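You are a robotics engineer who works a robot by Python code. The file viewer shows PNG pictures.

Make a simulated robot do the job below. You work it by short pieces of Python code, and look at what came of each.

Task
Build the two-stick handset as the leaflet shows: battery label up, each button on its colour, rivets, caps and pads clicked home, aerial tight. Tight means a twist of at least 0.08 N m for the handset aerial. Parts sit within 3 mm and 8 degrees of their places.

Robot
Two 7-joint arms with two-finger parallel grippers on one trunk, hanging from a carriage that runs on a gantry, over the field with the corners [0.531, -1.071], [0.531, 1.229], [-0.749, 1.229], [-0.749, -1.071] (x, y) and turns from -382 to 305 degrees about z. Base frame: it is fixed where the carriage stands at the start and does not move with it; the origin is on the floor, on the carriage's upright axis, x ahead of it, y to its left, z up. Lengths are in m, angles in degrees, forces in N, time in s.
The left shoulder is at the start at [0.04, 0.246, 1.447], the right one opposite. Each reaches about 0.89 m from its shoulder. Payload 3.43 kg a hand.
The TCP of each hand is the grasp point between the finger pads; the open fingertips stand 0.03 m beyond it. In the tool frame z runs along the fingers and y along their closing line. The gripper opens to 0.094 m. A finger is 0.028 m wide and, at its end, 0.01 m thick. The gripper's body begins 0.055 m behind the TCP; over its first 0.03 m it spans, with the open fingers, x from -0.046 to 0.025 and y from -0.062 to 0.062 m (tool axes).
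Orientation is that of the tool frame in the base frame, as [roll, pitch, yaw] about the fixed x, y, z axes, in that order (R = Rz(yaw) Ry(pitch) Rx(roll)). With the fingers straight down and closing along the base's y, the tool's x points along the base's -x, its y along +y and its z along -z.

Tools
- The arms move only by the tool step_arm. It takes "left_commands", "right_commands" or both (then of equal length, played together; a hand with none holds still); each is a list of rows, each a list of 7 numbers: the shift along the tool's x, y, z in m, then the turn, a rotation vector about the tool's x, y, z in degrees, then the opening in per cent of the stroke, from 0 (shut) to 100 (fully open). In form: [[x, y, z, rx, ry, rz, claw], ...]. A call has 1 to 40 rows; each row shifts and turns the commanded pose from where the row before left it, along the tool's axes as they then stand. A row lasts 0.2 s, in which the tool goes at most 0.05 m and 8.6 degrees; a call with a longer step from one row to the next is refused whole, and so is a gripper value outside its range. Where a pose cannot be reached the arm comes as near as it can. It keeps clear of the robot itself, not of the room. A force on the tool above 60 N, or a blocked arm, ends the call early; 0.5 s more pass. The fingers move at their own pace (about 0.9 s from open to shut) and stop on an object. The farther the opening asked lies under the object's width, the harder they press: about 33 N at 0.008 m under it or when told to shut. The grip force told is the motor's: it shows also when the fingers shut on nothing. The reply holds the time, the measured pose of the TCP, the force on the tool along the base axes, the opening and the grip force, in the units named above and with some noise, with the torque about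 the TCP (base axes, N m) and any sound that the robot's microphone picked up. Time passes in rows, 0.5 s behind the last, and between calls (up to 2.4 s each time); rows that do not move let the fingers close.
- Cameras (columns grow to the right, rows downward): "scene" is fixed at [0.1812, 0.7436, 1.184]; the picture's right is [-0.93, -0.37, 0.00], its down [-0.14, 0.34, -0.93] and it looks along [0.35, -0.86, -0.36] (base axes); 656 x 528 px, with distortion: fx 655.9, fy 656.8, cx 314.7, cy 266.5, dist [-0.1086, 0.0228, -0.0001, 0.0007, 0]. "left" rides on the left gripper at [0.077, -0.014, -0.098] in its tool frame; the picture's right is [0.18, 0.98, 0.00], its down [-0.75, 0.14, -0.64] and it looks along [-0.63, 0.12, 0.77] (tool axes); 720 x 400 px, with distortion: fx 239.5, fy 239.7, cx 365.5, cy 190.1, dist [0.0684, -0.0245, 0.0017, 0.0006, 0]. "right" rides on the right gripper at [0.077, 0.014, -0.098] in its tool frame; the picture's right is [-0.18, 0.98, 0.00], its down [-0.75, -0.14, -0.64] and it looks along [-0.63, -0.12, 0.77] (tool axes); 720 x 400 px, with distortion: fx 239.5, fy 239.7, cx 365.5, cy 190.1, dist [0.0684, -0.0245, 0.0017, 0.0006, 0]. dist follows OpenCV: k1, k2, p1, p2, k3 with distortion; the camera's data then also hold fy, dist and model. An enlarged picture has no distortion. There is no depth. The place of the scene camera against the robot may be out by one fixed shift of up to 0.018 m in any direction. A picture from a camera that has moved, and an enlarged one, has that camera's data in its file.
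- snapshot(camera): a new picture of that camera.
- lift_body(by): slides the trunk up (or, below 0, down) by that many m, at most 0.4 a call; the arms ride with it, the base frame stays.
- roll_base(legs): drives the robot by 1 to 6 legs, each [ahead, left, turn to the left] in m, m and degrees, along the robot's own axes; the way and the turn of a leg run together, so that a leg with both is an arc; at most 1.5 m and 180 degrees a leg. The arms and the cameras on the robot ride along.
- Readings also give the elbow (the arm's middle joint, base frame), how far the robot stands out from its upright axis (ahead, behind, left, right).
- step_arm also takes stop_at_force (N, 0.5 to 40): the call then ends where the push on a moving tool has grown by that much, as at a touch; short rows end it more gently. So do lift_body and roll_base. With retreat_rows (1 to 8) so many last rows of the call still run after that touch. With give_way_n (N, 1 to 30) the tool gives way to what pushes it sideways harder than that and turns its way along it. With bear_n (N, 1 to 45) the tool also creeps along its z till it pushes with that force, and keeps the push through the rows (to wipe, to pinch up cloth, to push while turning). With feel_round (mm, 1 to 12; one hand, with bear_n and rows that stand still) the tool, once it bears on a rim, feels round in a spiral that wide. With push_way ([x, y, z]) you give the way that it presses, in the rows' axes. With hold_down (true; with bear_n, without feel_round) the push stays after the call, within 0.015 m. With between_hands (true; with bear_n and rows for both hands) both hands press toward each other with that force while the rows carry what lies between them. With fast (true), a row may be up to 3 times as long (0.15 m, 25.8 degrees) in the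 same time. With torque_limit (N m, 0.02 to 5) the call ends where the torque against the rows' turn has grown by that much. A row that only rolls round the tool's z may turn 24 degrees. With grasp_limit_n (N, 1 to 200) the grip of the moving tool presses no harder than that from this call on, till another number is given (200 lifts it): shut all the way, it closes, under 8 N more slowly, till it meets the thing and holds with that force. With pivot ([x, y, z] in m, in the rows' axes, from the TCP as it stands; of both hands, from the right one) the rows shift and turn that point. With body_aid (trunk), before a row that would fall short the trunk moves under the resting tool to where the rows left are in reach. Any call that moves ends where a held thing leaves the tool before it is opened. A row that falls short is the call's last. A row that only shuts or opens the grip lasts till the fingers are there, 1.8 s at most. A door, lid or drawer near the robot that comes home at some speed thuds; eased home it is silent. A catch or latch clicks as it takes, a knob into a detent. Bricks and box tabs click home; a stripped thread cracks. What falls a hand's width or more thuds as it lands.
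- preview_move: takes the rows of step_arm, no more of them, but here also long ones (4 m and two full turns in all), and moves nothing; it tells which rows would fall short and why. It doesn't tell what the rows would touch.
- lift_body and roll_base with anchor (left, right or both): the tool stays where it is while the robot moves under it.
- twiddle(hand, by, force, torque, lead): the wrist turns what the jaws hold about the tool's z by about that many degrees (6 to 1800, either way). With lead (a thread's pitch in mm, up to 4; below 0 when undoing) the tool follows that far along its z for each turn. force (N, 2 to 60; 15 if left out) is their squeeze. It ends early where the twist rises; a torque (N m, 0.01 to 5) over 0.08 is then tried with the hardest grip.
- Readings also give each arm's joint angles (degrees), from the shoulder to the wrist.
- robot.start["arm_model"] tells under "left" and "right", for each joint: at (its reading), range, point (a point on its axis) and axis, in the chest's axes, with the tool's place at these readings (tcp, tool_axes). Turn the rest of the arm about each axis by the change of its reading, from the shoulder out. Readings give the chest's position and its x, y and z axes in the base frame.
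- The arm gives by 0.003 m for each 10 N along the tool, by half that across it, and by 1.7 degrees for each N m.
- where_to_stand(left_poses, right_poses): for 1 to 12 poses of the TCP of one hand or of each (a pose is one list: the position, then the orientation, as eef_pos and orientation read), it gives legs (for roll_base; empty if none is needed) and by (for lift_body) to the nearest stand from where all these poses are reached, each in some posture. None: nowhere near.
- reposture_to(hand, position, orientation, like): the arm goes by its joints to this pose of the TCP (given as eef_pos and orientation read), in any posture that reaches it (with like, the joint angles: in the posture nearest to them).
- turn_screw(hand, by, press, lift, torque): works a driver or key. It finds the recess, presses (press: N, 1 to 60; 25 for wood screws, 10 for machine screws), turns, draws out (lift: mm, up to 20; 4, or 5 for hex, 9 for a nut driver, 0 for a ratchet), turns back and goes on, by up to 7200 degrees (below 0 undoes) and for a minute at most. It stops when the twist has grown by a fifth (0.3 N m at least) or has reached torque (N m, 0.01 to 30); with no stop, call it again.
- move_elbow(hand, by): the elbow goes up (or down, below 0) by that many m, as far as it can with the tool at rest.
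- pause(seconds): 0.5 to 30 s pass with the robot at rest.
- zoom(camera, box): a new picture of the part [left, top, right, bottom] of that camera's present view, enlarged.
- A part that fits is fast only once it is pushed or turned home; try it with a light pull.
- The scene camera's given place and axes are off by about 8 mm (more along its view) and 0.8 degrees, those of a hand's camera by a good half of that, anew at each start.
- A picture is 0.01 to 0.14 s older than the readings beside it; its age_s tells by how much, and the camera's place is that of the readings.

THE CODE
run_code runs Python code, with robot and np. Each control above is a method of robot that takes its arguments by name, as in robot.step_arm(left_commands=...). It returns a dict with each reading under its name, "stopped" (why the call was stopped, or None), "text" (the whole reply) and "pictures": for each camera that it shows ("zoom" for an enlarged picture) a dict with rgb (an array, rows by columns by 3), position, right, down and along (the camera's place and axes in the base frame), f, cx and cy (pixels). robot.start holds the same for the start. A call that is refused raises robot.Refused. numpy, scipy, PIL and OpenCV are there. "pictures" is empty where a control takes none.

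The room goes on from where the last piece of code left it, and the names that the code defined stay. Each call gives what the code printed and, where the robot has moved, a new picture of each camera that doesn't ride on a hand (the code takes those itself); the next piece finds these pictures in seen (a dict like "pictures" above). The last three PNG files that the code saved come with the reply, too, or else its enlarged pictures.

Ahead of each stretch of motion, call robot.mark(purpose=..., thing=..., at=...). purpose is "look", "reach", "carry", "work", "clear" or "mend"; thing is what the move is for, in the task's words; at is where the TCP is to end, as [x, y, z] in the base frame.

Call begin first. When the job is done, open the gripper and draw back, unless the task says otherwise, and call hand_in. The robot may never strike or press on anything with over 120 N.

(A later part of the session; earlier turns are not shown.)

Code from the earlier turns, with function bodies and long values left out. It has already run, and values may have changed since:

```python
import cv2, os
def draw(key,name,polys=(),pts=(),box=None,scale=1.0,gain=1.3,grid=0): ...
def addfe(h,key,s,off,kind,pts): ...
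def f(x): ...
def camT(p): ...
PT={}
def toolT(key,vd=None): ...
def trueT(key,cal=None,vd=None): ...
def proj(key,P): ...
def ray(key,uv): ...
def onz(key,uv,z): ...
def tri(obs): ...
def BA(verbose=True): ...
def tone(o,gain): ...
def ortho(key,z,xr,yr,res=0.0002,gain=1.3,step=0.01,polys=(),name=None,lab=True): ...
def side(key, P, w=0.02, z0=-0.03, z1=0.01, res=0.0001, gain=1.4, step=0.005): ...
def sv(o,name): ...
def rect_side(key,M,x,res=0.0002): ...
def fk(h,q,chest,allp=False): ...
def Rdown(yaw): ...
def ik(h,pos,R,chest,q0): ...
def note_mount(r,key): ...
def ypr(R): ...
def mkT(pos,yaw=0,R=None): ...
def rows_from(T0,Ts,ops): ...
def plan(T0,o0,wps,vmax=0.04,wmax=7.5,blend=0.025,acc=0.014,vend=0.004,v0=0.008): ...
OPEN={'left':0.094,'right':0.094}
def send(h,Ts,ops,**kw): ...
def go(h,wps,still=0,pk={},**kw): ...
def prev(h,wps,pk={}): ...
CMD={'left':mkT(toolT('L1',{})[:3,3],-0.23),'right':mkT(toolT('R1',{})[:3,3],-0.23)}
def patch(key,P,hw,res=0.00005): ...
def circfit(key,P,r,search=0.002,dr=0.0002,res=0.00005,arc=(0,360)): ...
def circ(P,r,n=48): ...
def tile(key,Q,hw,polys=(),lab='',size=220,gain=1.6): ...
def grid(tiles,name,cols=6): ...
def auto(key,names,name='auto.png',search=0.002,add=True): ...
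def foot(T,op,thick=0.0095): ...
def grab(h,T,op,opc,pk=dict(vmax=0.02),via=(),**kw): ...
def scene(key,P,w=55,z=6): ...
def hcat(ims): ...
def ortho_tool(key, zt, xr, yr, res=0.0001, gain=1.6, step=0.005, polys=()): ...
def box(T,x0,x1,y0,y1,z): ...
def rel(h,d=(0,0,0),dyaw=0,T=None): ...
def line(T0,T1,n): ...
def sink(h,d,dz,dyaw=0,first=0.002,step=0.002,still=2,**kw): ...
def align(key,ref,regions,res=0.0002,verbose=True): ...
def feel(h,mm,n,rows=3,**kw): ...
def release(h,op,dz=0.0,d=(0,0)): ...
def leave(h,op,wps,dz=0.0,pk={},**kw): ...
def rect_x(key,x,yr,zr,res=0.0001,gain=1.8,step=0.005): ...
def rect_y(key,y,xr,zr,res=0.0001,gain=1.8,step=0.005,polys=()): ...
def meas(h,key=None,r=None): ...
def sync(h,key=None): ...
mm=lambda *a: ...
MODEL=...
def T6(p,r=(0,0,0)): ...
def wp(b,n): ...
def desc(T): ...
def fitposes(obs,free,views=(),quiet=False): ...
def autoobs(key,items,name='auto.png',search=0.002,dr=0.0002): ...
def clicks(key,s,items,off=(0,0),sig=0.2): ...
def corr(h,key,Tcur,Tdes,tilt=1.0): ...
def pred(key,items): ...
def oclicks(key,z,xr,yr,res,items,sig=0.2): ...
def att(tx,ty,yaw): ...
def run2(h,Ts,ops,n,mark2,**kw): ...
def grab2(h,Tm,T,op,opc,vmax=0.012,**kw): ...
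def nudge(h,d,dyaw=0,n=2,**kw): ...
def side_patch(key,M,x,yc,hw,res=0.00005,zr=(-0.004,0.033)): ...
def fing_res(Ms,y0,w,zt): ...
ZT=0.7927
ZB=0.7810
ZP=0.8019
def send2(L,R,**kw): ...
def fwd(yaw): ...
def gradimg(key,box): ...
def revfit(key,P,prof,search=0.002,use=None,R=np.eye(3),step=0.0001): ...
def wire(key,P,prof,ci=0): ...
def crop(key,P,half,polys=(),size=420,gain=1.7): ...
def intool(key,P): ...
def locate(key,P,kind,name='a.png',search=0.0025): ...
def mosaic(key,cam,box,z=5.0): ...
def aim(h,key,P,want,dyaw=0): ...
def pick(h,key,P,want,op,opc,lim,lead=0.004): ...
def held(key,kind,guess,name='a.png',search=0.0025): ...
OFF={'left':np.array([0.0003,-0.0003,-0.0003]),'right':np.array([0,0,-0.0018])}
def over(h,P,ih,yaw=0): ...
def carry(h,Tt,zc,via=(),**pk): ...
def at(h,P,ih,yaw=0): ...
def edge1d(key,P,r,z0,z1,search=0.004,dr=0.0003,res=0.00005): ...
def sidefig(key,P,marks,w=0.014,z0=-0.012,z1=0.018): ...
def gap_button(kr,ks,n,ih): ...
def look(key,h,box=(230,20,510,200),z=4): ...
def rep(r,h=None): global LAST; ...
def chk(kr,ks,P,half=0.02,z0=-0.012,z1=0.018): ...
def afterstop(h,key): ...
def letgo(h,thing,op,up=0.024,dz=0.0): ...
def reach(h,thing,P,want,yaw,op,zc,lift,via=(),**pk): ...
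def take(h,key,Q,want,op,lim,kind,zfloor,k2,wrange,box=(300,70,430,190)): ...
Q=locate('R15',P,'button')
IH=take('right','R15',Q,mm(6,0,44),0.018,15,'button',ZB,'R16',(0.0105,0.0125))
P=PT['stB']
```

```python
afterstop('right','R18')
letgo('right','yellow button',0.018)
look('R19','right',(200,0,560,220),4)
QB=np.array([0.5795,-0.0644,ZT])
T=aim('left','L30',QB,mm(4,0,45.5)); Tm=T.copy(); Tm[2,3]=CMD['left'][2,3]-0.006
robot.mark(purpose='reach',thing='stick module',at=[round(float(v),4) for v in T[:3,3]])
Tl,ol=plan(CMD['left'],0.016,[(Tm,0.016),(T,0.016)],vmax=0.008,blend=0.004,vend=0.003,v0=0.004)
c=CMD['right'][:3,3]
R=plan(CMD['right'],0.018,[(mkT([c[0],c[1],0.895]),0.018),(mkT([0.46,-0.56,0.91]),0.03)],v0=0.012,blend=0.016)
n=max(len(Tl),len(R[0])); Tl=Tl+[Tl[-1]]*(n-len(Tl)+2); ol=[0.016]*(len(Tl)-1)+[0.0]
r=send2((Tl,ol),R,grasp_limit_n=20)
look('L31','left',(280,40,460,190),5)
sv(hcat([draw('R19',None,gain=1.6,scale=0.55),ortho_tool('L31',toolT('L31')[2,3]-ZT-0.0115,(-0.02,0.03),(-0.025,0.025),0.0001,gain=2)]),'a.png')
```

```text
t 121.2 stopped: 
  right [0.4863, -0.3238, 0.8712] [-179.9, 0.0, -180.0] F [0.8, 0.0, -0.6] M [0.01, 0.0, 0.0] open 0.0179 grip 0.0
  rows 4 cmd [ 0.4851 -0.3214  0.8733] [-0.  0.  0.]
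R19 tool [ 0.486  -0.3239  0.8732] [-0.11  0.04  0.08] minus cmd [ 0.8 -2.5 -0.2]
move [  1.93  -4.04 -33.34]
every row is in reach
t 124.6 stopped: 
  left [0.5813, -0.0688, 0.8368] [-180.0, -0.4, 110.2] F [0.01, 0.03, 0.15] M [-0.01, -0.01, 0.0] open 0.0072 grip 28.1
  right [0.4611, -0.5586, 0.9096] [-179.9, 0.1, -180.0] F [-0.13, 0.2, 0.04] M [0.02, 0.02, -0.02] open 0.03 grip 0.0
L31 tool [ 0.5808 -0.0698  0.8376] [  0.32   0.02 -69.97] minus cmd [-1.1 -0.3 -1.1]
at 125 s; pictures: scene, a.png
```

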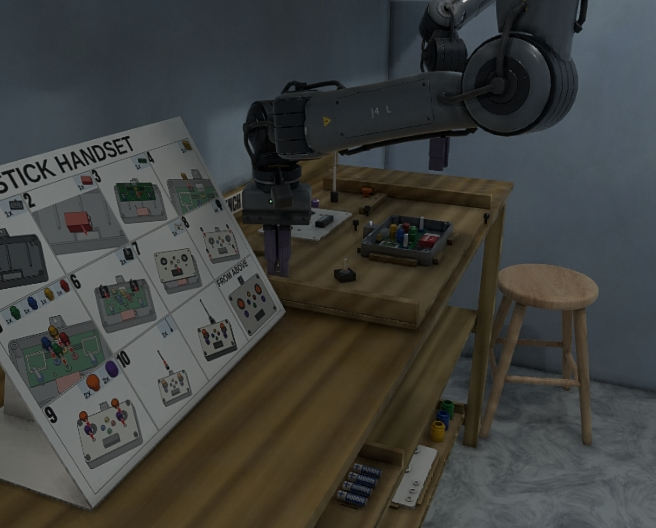

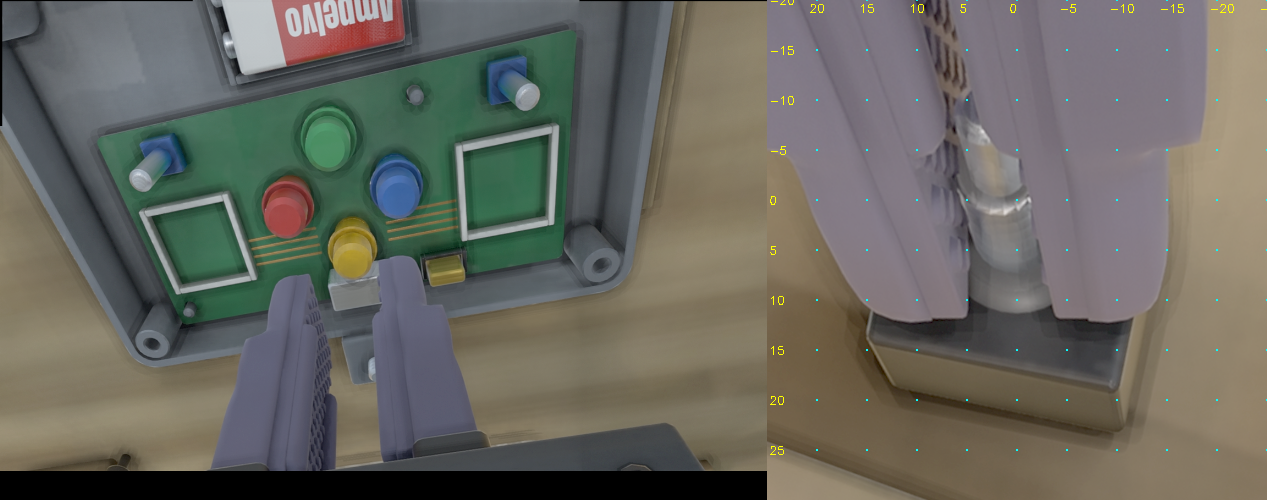

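```python
MODEL['pcb']['frR']=mm(22,-52,0); MODEL['pcb']['frL']=mm(22,52,0)
IH=mm(4.3,0,44.8); YW=-78.4
robot.mark(purpose='carry',thing='stick module',at=at('left',wp('pcb','frR'),IH,YW))
Tt=over('left',wp('pcb','frR')+[0,0,0.0075],IH,YW)
a=CMD['left'].copy(); a[2,3]=0.89; b=Tt.copy(); b[2,3]=0.89
prev('left',[(a,0),(b,0),(Tt,0)])
r=carry('left',Tt,0.89)
look('L32','left',(200,0,560,200),4); scene('S32',[0.46,-0.322,0.81],w=55); look('R20','right',(480,0,720,160),6)
sv(hcat([draw('L32',None,gain=1.6,scale=0.65),draw('S32',None,gain=1.7)]),'a.png'); draw('R20','b.png',gain=1.7,scale=0.6); None
```

```text
14 every row is in reach
t 130.6 stopped: 
  left [0.4725, -0.3779, 0.8525] [180.0, -0.5, 101.8] F [-0.2, 1.2, 0.6] M [0.02, -0.01, 0.01] open 0.0071 grip 28.0
  rows 14 cmd [ 0.4736 -0.3784  0.8548] [ -0.    0.  -78.4]
L32 tool [ 0.4727 -0.3788  0.8538] [  0.47   0.13 -78.22] minus cmd [-0.9 -0.4 -0.9]
R20 tool [ 0.4598 -0.5618  0.9112] [-0.08 -0.08  0.05] minus cmd [-0.2 -1.8  1.2]
at 131 s; pictures: scene, a.png, b.png
```

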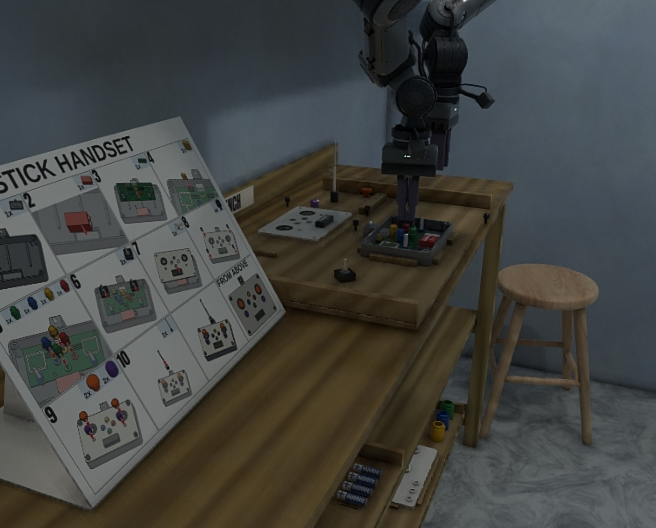

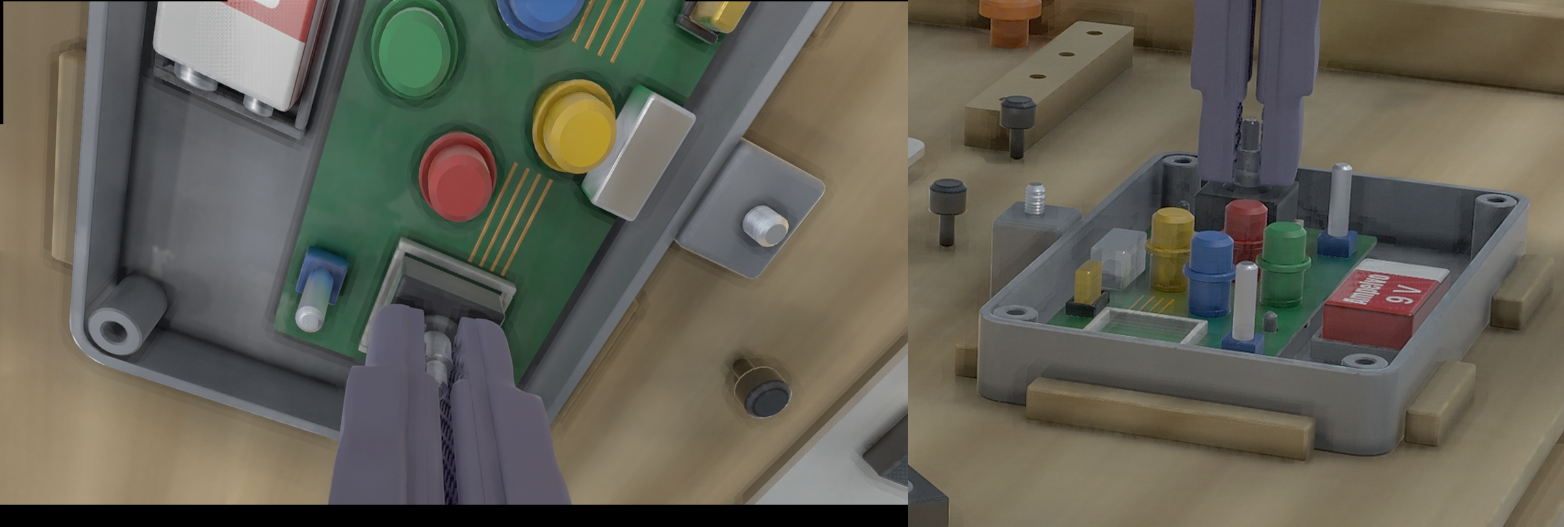

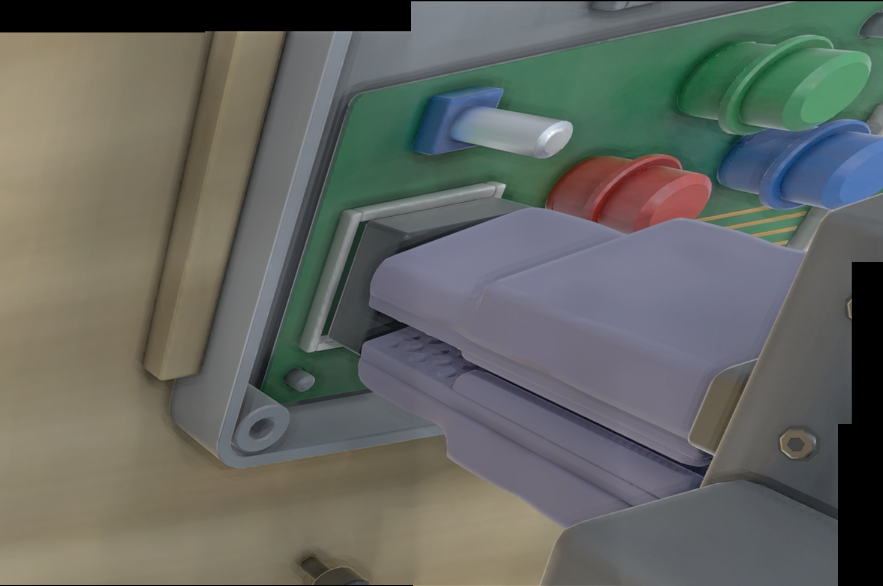

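```python
def fr(keys,n,name='a.png'):
    P=wp('pcb',n); xr,yr=(P[0]-0.02,P[0]+0.02),(P[1]-0.02,P[1]+0.02)
    sv(np.hstack([ortho(k,ZP+0.004,xr,yr,0.00006,gain=2.2,step=0.005) for k in keys]),name)
    for k in keys:
        o=trueT(k)[:3,3]; print(k,'camera',o,'slope',(P[:2]-o[:2])/(o[2]-ZP-0.004))
fr(['L32','R20'],'frR')
```

```text
L32 camera [ 0.4412 -0.3115  0.9553] slope [ 0.2131 -0.4213]
R20 camera [ 0.382  -0.5469  1.0182] slope [0.4289 0.8118]
at 131 s; pictures: a.png
```

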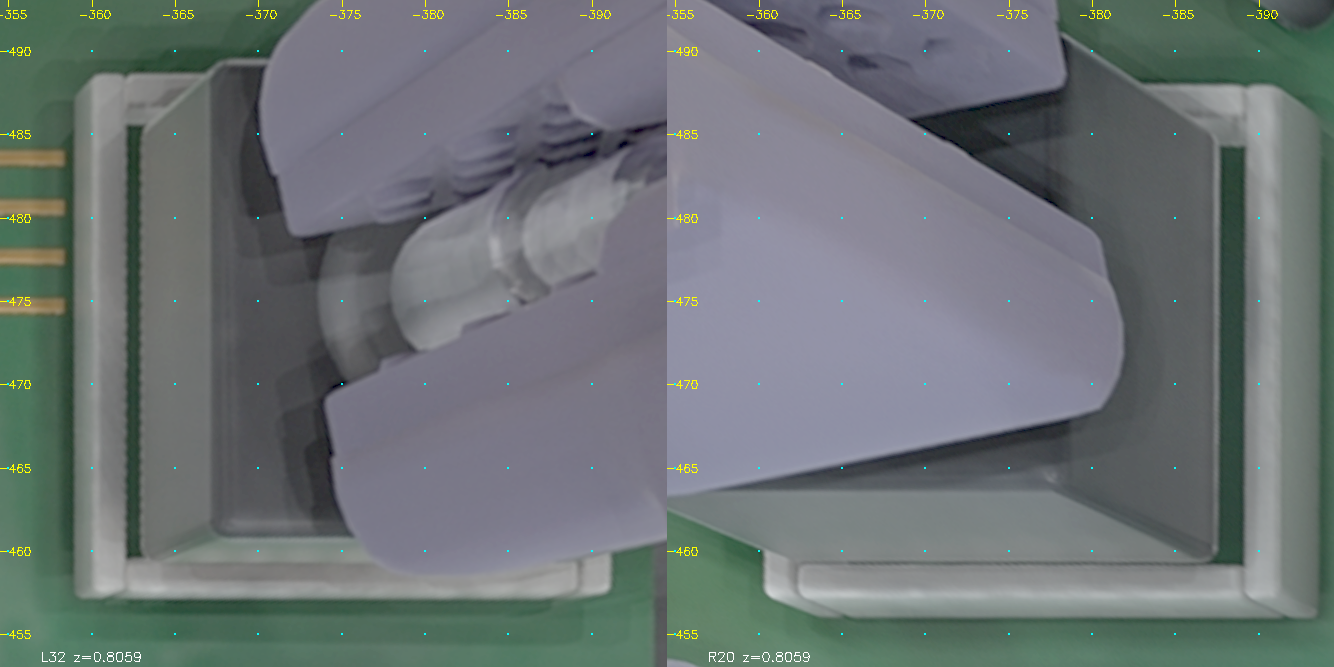

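```python
r=nudge('left',[0.0009,0,-0.0002],n=1)
look('L33','left',(310,70,430,137),6); look('R21','right',(540,20,660,87),6)
fr(['L33','R21'],'frR')
```

```text
t 131.0 stopped: 
  left [0.4727, -0.378, 0.8519] [180.0, -0.5, 101.8] F [0.6, 0.4, 0.2] M [0.02, 0.02, -0.02] open 0.0071 grip 28.1
  rows 2 cmd [ 0.4745 -0.3784  0.8546] [ -0.    0.  -78.4]
L33 tool [ 0.4731 -0.379   0.8519] [  0.59   0.07 -78.2 ] minus cmd [-1.4 -0.6 -2.6]
R21 tool [ 0.4598 -0.5617  0.9112] [-0.08 -0.08  0.05] minus cmd [-0.2 -1.7  1.2]
L33 camera [ 0.4415 -0.3119  0.9535] slope [ 0.2137 -0.4237]
R21 camera [ 0.382  -0.5468  1.0182] slope [0.4289 0.8113]
at 131 s; pictures: scene, a.png
```

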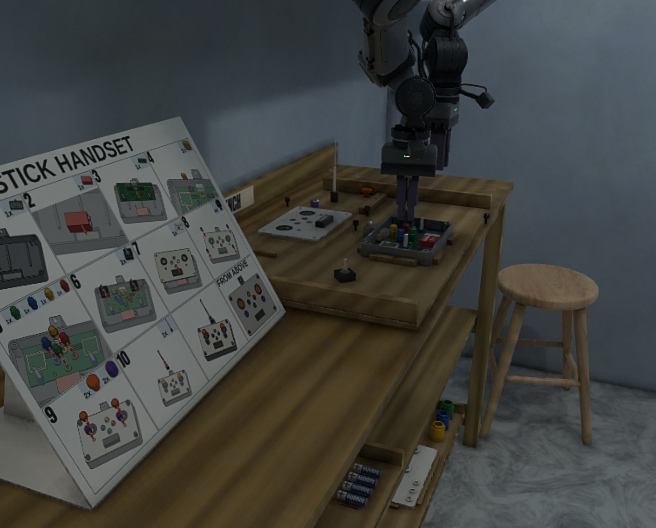

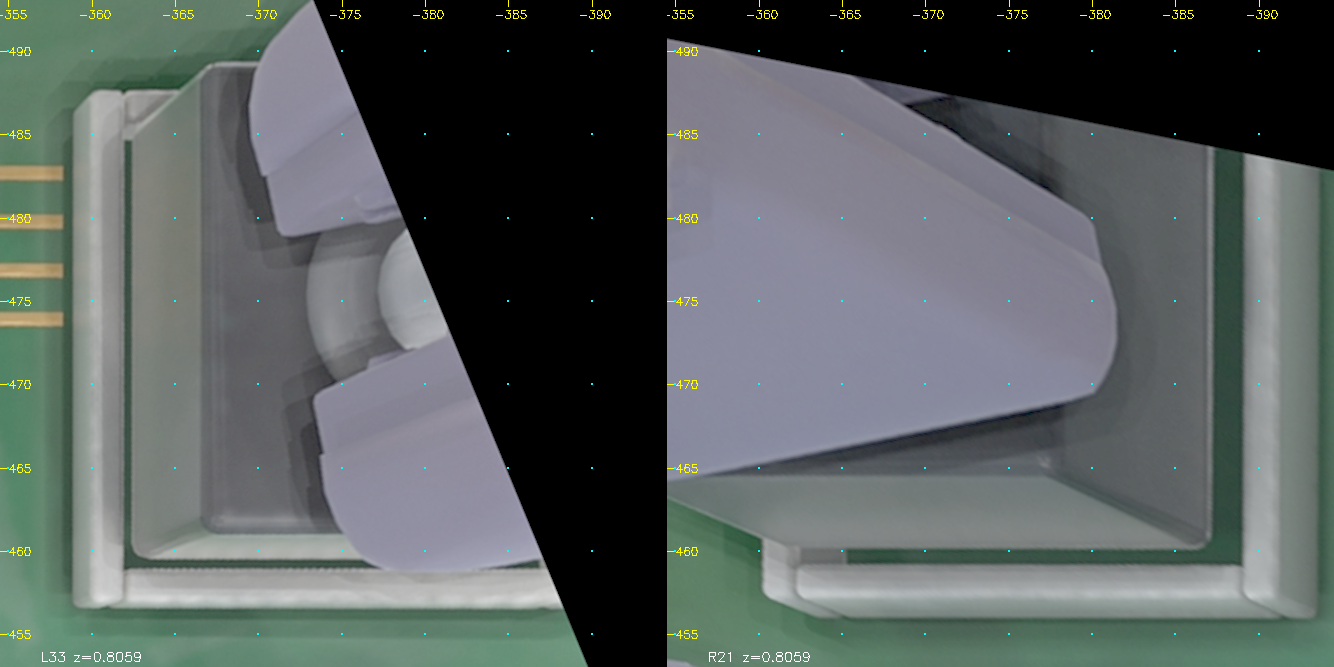

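```python
r=sink('left',(0.0,-0.0004),0.0075,0,first=0.0002,step=0.0015,stop_at_force=4)
look('L34','left',(290,70,470,170),4); look('R22','right',(530,20,670,110),5)
fr(['L34','R22'],'frR')
```

```text
t 132.2 stopped: stopped in row 3 (left hand): the force on the tool changed by as much as was asked; the c
  left [0.4744, -0.3785, 0.8511] [180.0, -0.6, 101.8] F [0.1, 0.3, 1.0] M [0.0, -0.01, 0.04] open 0.0071 grip 27.6
  rows 8 cmd [ 0.4745 -0.3788  0.8471] [ -0.    0.  -78.4]
L34 tool [ 0.4738 -0.3776  0.8514] [  0.49   0.09 -78.19] minus cmd [-0.7  1.2  4.4]
R22 tool [ 0.4597 -0.5617  0.9112] [-0.08 -0.08  0.05] minus cmd [-0.3 -1.7  1.2]
L34 camera [ 0.4422 -0.3103  0.9529] slope [ 0.2098 -0.4364]
R22 camera [ 0.3819 -0.5468  1.0182] slope [0.4294 0.8113]
at 132 s; pictures: scene, a.png
```

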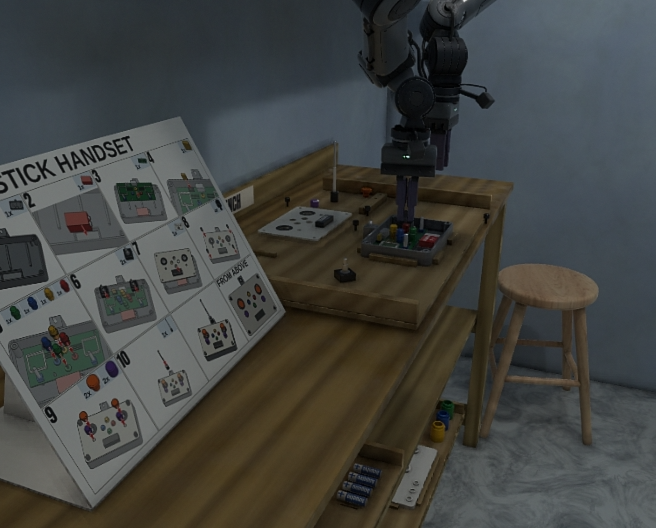

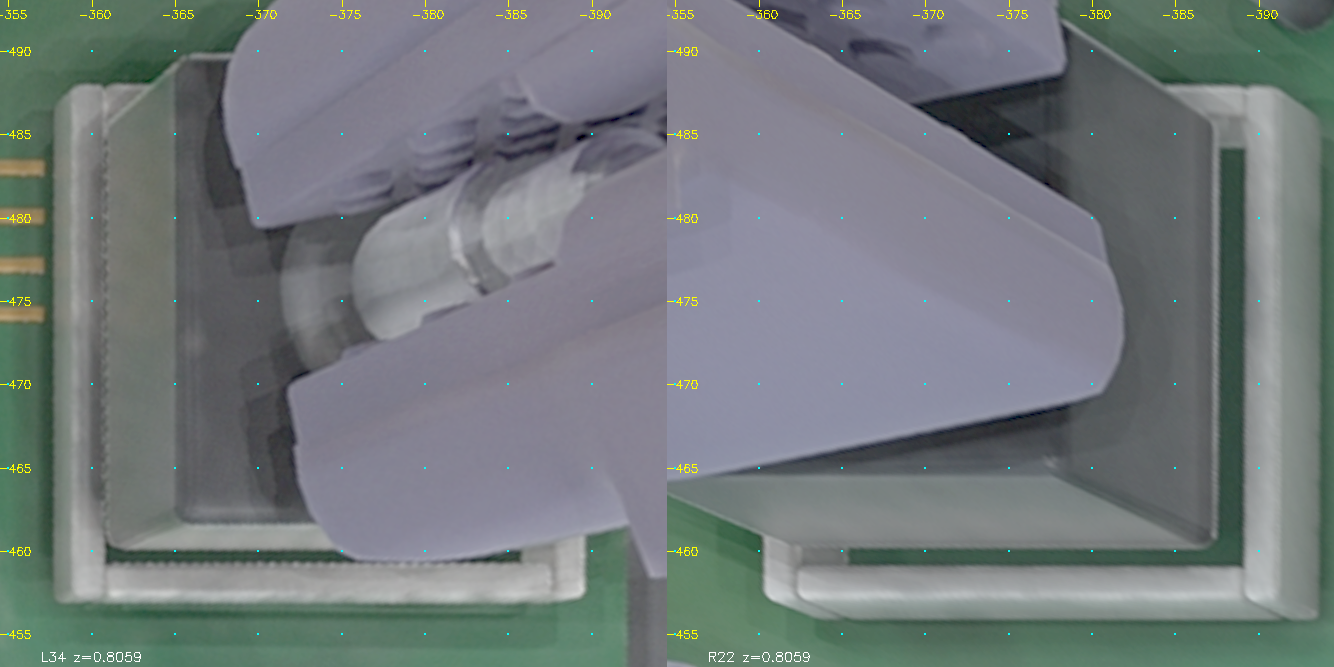

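```python
CMD['left'][2,3]=0.8522
T1=rel('left',[-0.0002,-0.0008,0.0002]); T2=rel('left',[0,0,-0.0068],T=T1)
Ts=[T1,T1]+line(T1,T2,4)+[T2,T2]
r=send('left',Ts,[0]*len(Ts),stop_at_force=4)
look('L35','left',(290,70,470,170),4); look('R23','right',(530,20,670,110),5)
fr(['L35','R23'],'frR')
```

```text
t 133.7 stopped: stopped in row 5 (left hand): the force on the tool changed by as much as was asked; the c
  left [0.4745, -0.3785, 0.852] [179.9, -0.5, 101.8] F [0.2, 0.5, 0.3] M [0.02, 0.0, 0.02] open 0.0071 grip 27.8
  rows 8 cmd [ 0.4743 -0.3796  0.8456] [ -0.    0.  -78.4]
L35 tool [ 0.4749 -0.3794  0.8521] [  0.46   0.1  -78.19] minus cmd [0.6 0.2 6.5]
R23 tool [ 0.4598 -0.5616  0.9112] [-0.08 -0.08  0.05] minus cmd [-0.2 -1.6  1.2]
L35 camera [ 0.4433 -0.3121  0.9535] slope [ 0.2015 -0.4224]
R23 camera [ 0.382  -0.5467  1.0182] slope [0.4289 0.8108]
at 134 s; pictures: scene, a.png
```

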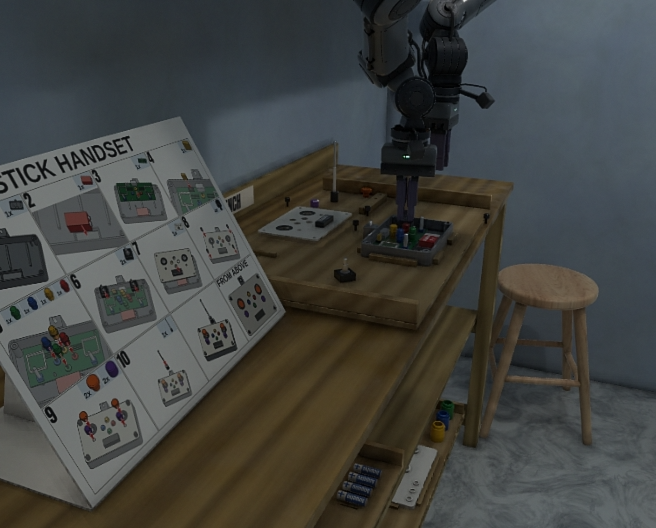

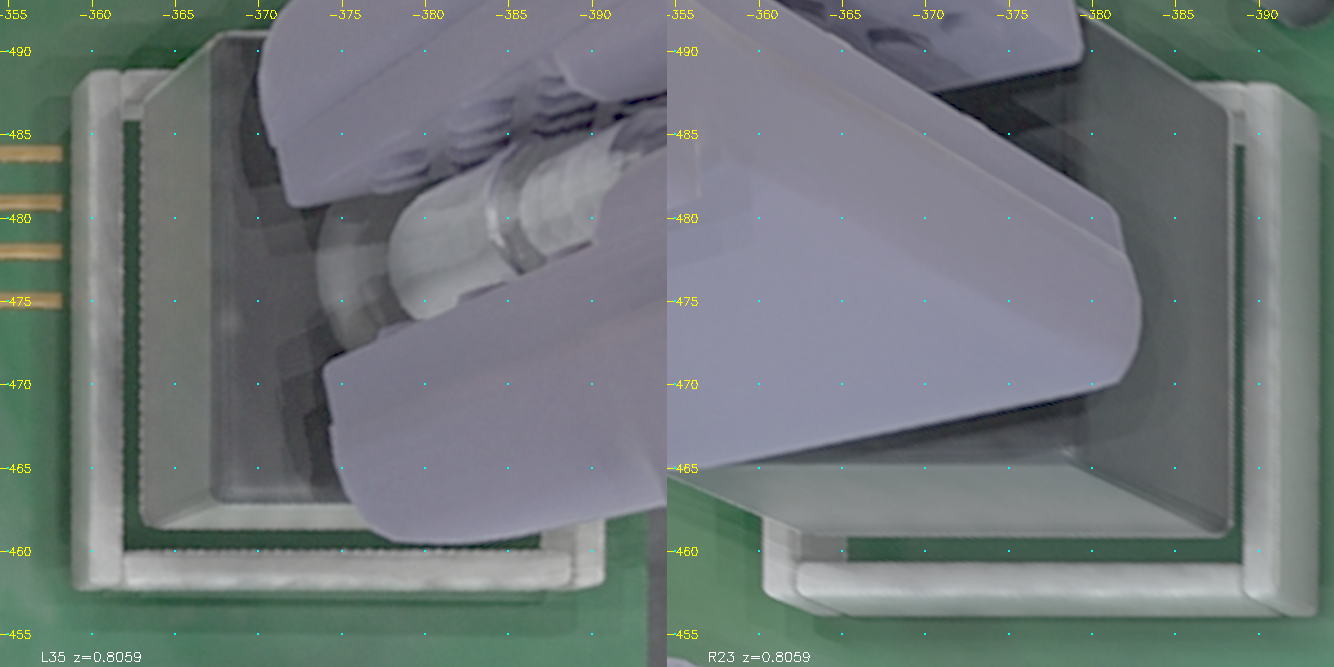

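```python
CMD['left'][2,3]=0.8522
Ts=[];T=CMD['left']
for d in [(-0.4,0.1,-0.3),(-0.4,0.1,-0.5),(-0.3,0,-0.7),(0,0,-0.7),(0,0,-1.4),(0,0,-1.6),(0,0,-1.6),(0,0,0),(0,0,0)]:
    T=rel('left',mm(*d),T=T); Ts.append(T)
r=send('left',Ts,[0]*len(Ts),stop_at_force=7)
look('L36','left',(290,70,470,170),4); look('R24','right',(530,20,670,110),5)
fr(['L36','R24'],'frR')
```

```text
t 135.9 stopped: stopped in row 9 (left hand): the force on the tool changed by as much as was asked; the c
  left [0.4738, -0.3778, 0.8467] [180.0, -0.6, 101.8] F [-0.57, 1.08, 5.77] M [0.02, 0.0, -0.01] open 0.0071 grip 28.0
  rows 9 cmd [ 0.4732 -0.3794  0.8454] [ -0.    0.  -78.4]
L36 tool [ 0.473  -0.3785  0.8476] [  0.57   0.06 -78.23] minus cmd [-0.2  0.9  2.2]
R24 tool [ 0.4596 -0.5616  0.9112] [-0.07 -0.08  0.05] minus cmd [-0.4 -1.6  1.2]
L36 camera [ 0.4414 -0.3114  0.9491] slope [ 0.221  -0.4403]
R24 camera [ 0.3819 -0.5467  1.0182] slope [0.4294 0.8108]
at 136 s; pictures: scene, a.png
```

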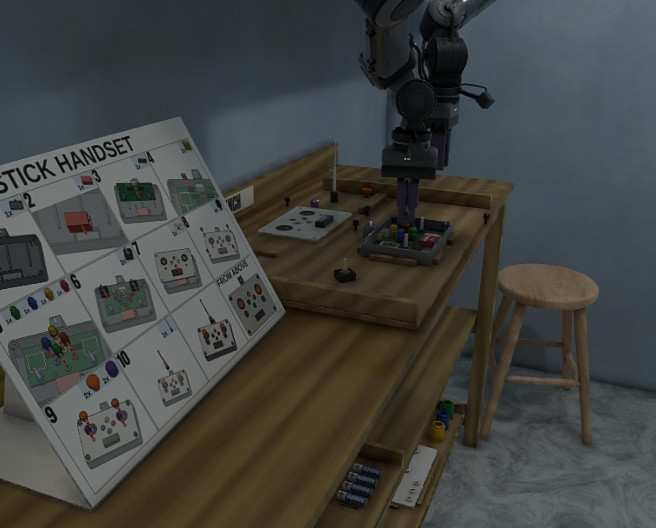

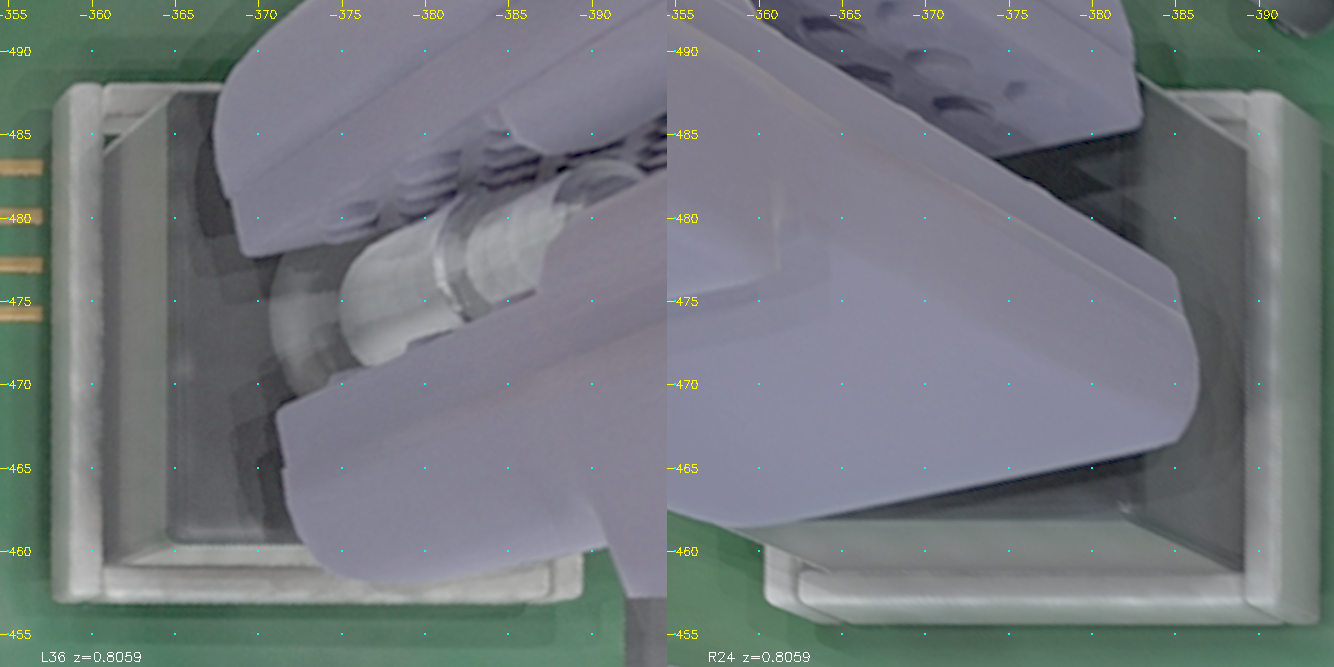

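```python
OFF['left']=np.array([-0.0005,0,-0.001])
CMD['left'][2,3]=0.8462
letgo('left','stick module',0.016,up=0.028,dz=0.0012)
P=np.r_[PT['stA'][:2],ZT]
reach('left','stick module',P,mm(4,0,45.5),-45,0.016,0.885,0.027)
look('L37','left',(290,50,470,160),4)
ortho('L37',ZT+0.0115,(P[0]-0.025,P[0]+0.025),(P[1]-0.025,P[1]+0.025),0.0001,gain=2,step=0.005,name='b.png'); None
```

```text
t 137.8 stopped: 
  left [0.4738, -0.3799, 0.8756] [179.9, -0.5, 101.8] F [0.2, 0.8, -0.3] M [0.0, 0.0, 0.0] open 0.0159 grip 0.1
  rows 5 cmd [ 0.4732 -0.3794  0.8742] [ -0.    0.  -78.4]
t 140.2 stopped: 
  left [0.5006, -0.1319, 0.8687] [180.0, -0.3, 135.1] F [-0.5, 0.4, -0.8] M [0.02, 0.0, 0.04] open 0.0159 grip 0.0
  rows 11 cmd [ 0.5012 -0.1334  0.8662] [ -0.   0. -45.]
L37 tool [ 0.4987 -0.1347  0.8703] [  0.26   0.18 -45.05] minus cmd [-2.5 -1.3  4.1]
at 140 s; pictures: scene, b.png
```

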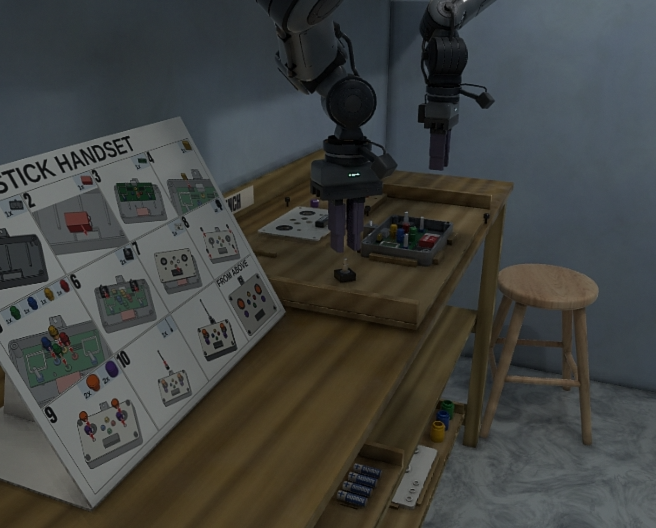

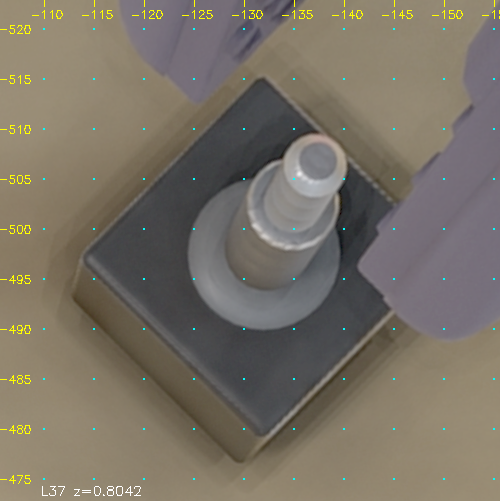

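```python
CMD['left'][:3,3]=[0.5002,-0.1338,0.8705]
QA=np.array([0.4973,-0.1316,ZT])
pick('left','L37',QA,mm(4,0,45.5),0.016,0.0,20,lead=0.005)
look('L38','left',(290,70,470,170),4)
zt=toolT('L38')[2,3]*0.6+0.4*meas('left')[2,3]-ZT; print(zt)
sv(ortho_tool('L38',zt-0.0115,(-0.01,0.03),(-0.02,0.02),0.00008,gain=2),'a.png')
```

```text
move [  1.58   0.03 -32.12]
t 142.3 stopped: 
  left [0.5027, -0.1326, 0.8363] [179.9, -0.4, 135.0] F [0.0, 0.0, 0.27] M [-0.01, 0.03, -0.02] open 0.0069 grip 26.7
  rows 7 cmd [ 0.5018 -0.1338  0.8384] [ -0.   0. -45.]
L38 tool [ 0.5011 -0.1336  0.8366] [  0.26   0.27 -44.96] minus cmd [-0.7  0.2 -1.8]
0.04389485580136132
at 142 s; pictures: scene, a.png
```

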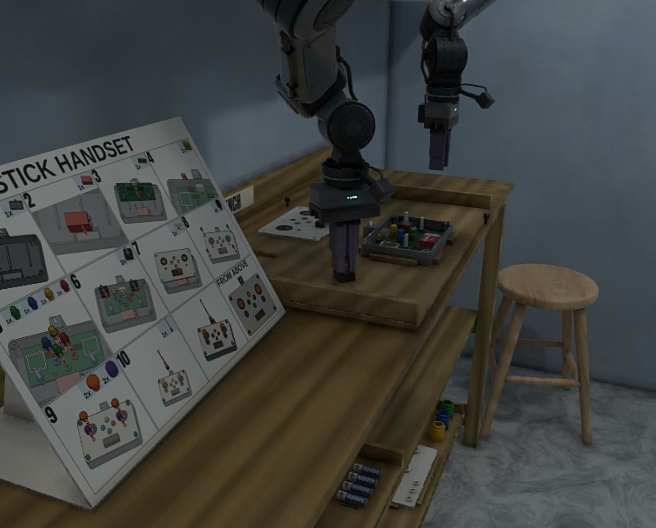

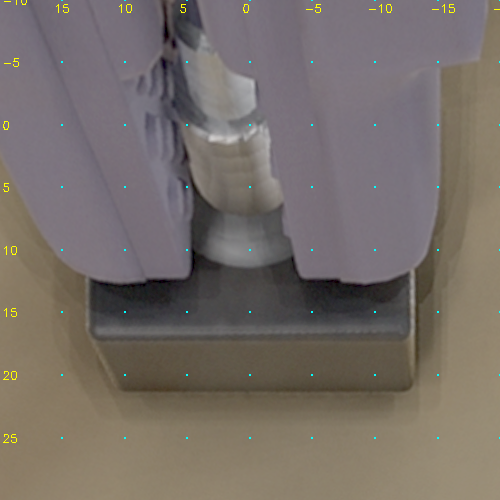

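```python
IH=mm(4.3,0,43.9); YW=-0.3
robot.mark(purpose='carry',thing='stick module',at=at('left',wp('pcb','frL'),IH,YW))
r=carry('left',over('left',wp('pcb','frL')+[0,0,0.0075],IH,YW),0.888)
look('L39','left',(290,60,470,160),4); scene('S39',[0.46,-0.30,0.81],w=55)
def fr2(k,ks,n):
    P=wp('pcb',n); xr,yr=(P[0]-0.02,P[0]+0.02),(P[1]-0.02,P[1]+0.02)
    sv(hcat([ortho(k,ZP+0.004,xr,yr,0.00006,gain=2.2,step=0.005),rect_y(ks,P[1]+0.0135,xr,(0.795,0.825),res=0.00006,gain=2.2)]),'a.png')
    o=trueT(k)[:3,3]; print(k,'camera',o,'slope',(P[:2]-o[:2])/(o[2]-ZP-0.004))
fr2('L39','S39','frL')
```

```text
t 145.2 stopped: 
  left [0.4786, -0.2702, 0.8511] [179.7, -0.2, 179.9] F [-0.5, 0.2, 0.7] M [0.01, 0.02, 0.02] open 0.0068 grip 26.2
  rows 12 cmd [ 0.4784 -0.2705  0.8545] [-0.   0.  -0.3]
L39 tool [ 0.4784 -0.2709  0.8527] [ 0.23  0.11 -0.07] minus cmd [ 0.  -0.4 -1.8]
L39 camera [ 0.4055 -0.2884  0.9536] slope [0.4613 0.1209]
at 145 s; pictures: scene, a.png
```

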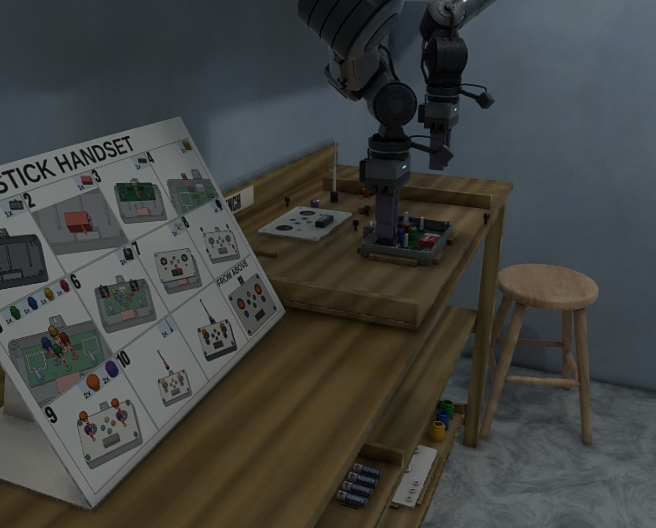

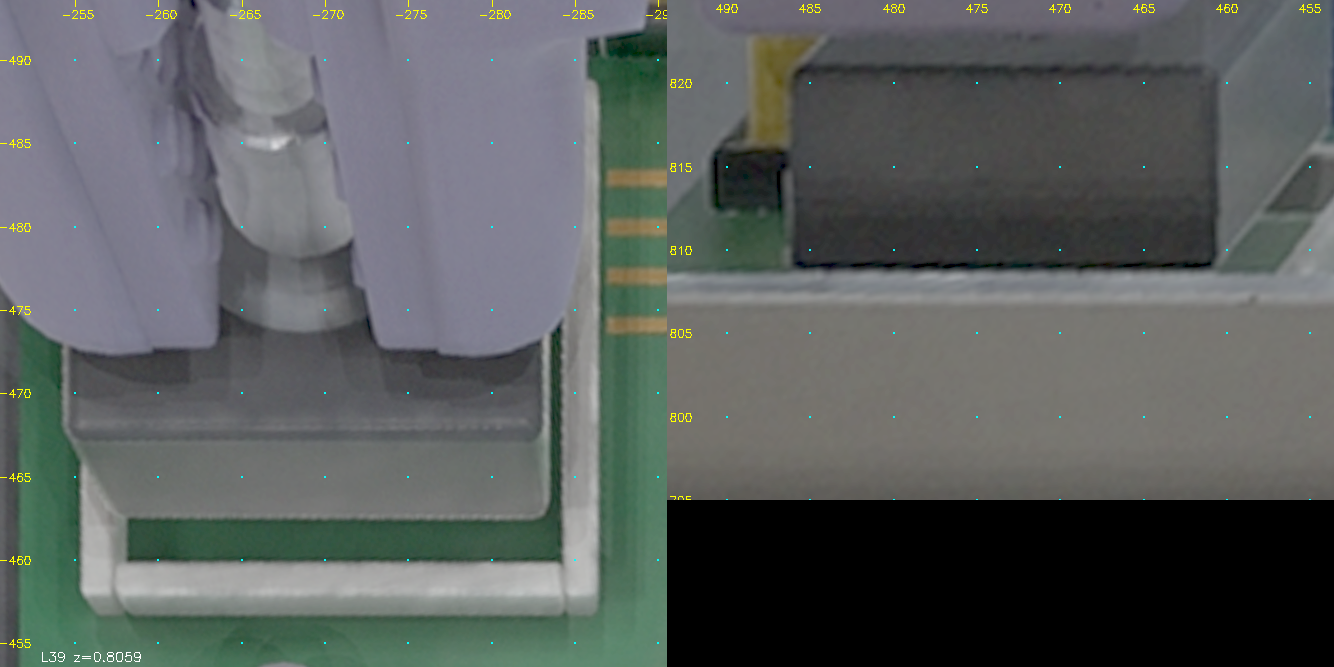

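```python
r=nudge('left',[-0.0005,0,-0.002])
look('L40','left',(290,60,470,160),4); scene('S40',[0.46,-0.30,0.81],w=55)
fr2('L40','S40','frL')
```

```text
t 145.8 stopped: 
  left [0.4787, -0.2718, 0.8491] [179.7, -0.2, 179.9] F [-0.4, -0.4, -0.2] M [-0.04, 0.01, 0.0] open 0.0068 grip 26.1
  rows 3 cmd [ 0.4779 -0.2705  0.8525] [-0.   0.  -0.3]
L40 tool [ 0.479  -0.2711  0.8497] [ 0.28  0.18 -0.09] minus cmd [ 1.1 -0.6 -2.8]
L40 camera [ 0.4062 -0.2887  0.9507] slope [0.4657 0.1255]
at 146 s; pictures: scene, a.png
```

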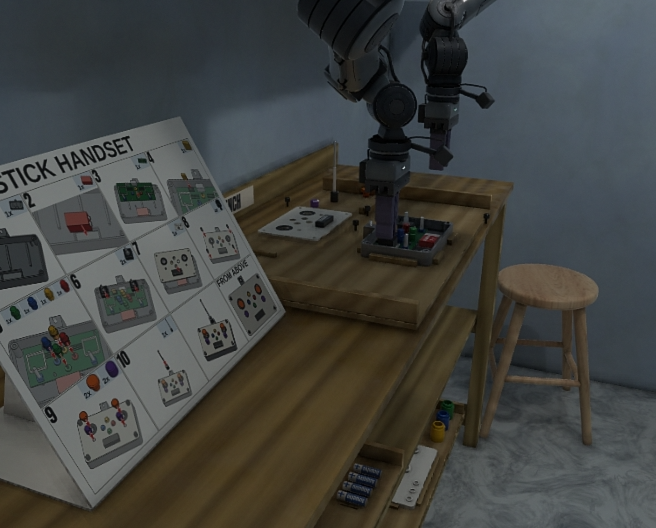

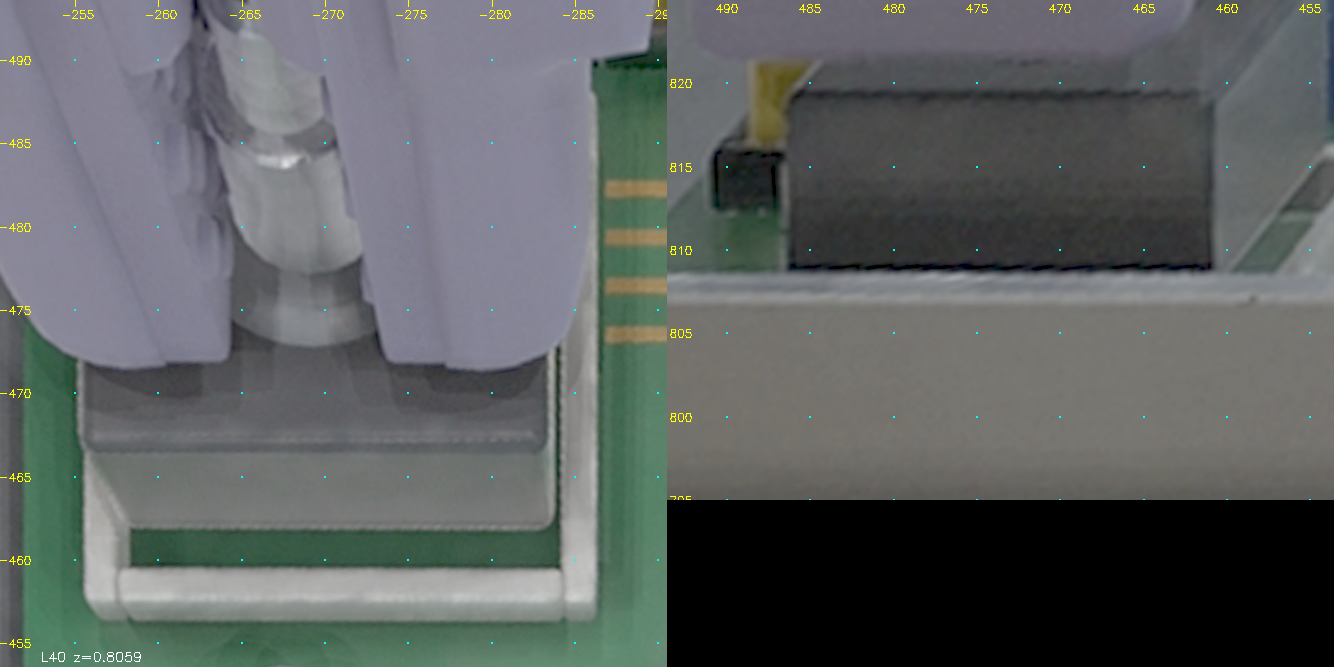

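```python
def steps(h,ds,**kw):
    Ts=[];T=CMD[h]
    for d in ds: T=rel(h,mm(*d),T=T); Ts.append(T)
    return send(h,Ts,[OPEN[h]]*len(Ts),**kw)
r=steps('left',[(-0.7,0.3,-0.3),(-0.3,0.1,-0.7),(-0.2,0,-0.8),(-0.1,0,-0.9),(0,0,-1.4),(0,0,-1.6),(0,0,-1.4),(0,0,0),(0,0,0)],stop_at_force=7)
look('L41','left',(290,60,470,160),4); scene('S41',[0.46,-0.30,0.81],w=55)
fr2('L41','S41','frL')
```

```text
t 147.2 stopped: stopped in row 4 (left hand): the force on the tool changed by as much as was asked; the c
  left [0.4796, -0.2695, 0.85] [179.7, -0.2, 179.9] F [0.5, 0.8, 0.9] M [0.02, 0.01, 0.02] open 0.0068 grip 26.1
  rows 9 cmd [ 0.4766 -0.2701  0.8454] [-0.   0.  -0.3]
L41 tool [ 0.4803 -0.2701  0.8514] [ 0.31  0.06 -0.11] minus cmd [3.7 0.  6. ]
L41 camera [ 0.4073 -0.2877  0.9522] slope [0.4534 0.1174]
at 147 s; pictures: scene, a.png
```

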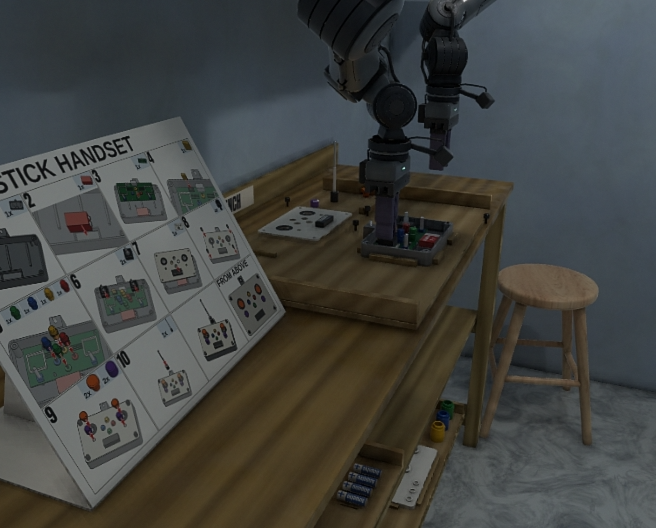

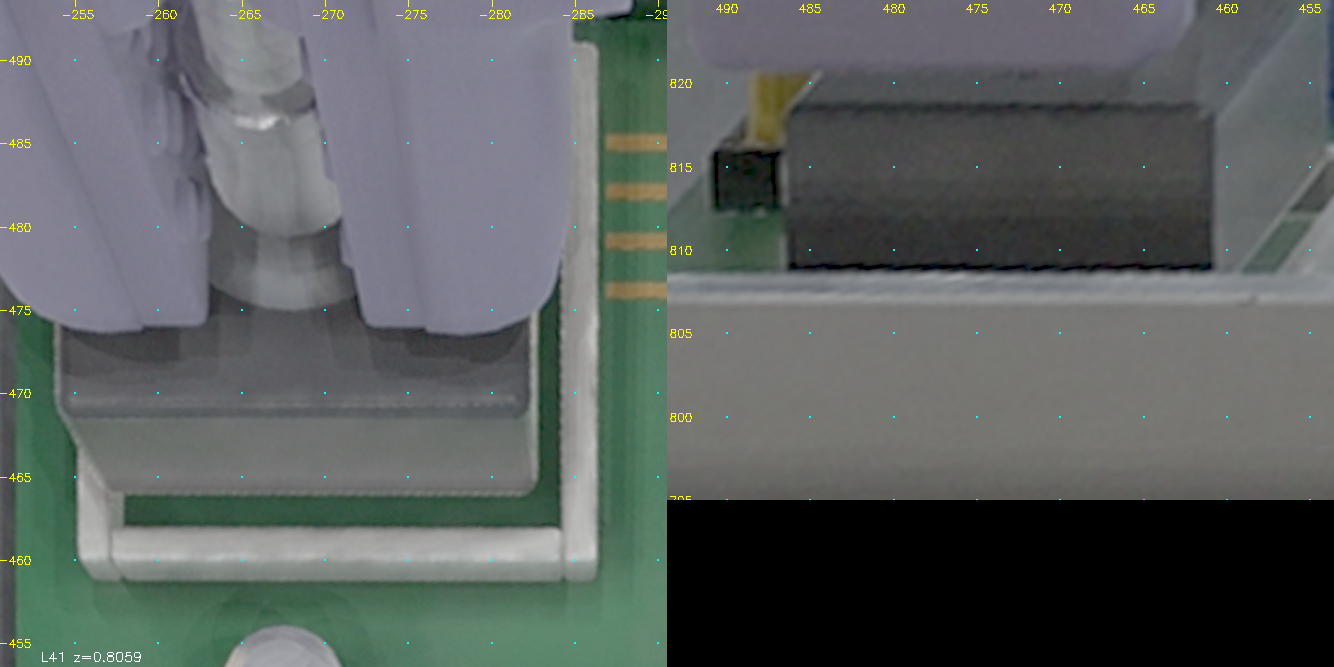

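```python
CMD['left'][:3,3]=[0.4780,-0.2700,0.852]
r=steps('left',[(-0.4,-0.25,0),(-0.35,-0.25,0),(-0.3,-0.2,0),(-0.3,-0.1,0),(-0.2,0,0),(0,0,0),(0,0,0),(0,0,0),(0,0,0)],bear_n=3)
look('L42','left',(290,60,470,160),4); scene('S42',[0.46,-0.30,0.81],w=55)
fr2('L42','S42','frL')
```

```text
t 149.2 stopped: 
  left [0.478, -0.2706, 0.8451] [179.7, -0.2, 179.8] F [0.12, 0.21, 0.03] M [-0.01, 0.03, -0.02] open 0.0068 grip 26.1
  rows 9 cmd [ 0.4764 -0.2708  0.852 ] [-0.   0.  -0.3]
L42 tool [ 0.4774 -0.2709  0.8466] [ 0.28  0.09 -0.16] minus cmd [ 0.9 -0.1 -5.4]
L42 camera [ 0.4044 -0.2884  0.9474] slope [0.4893 0.1263]
at 149 s; pictures: scene, a.png
```

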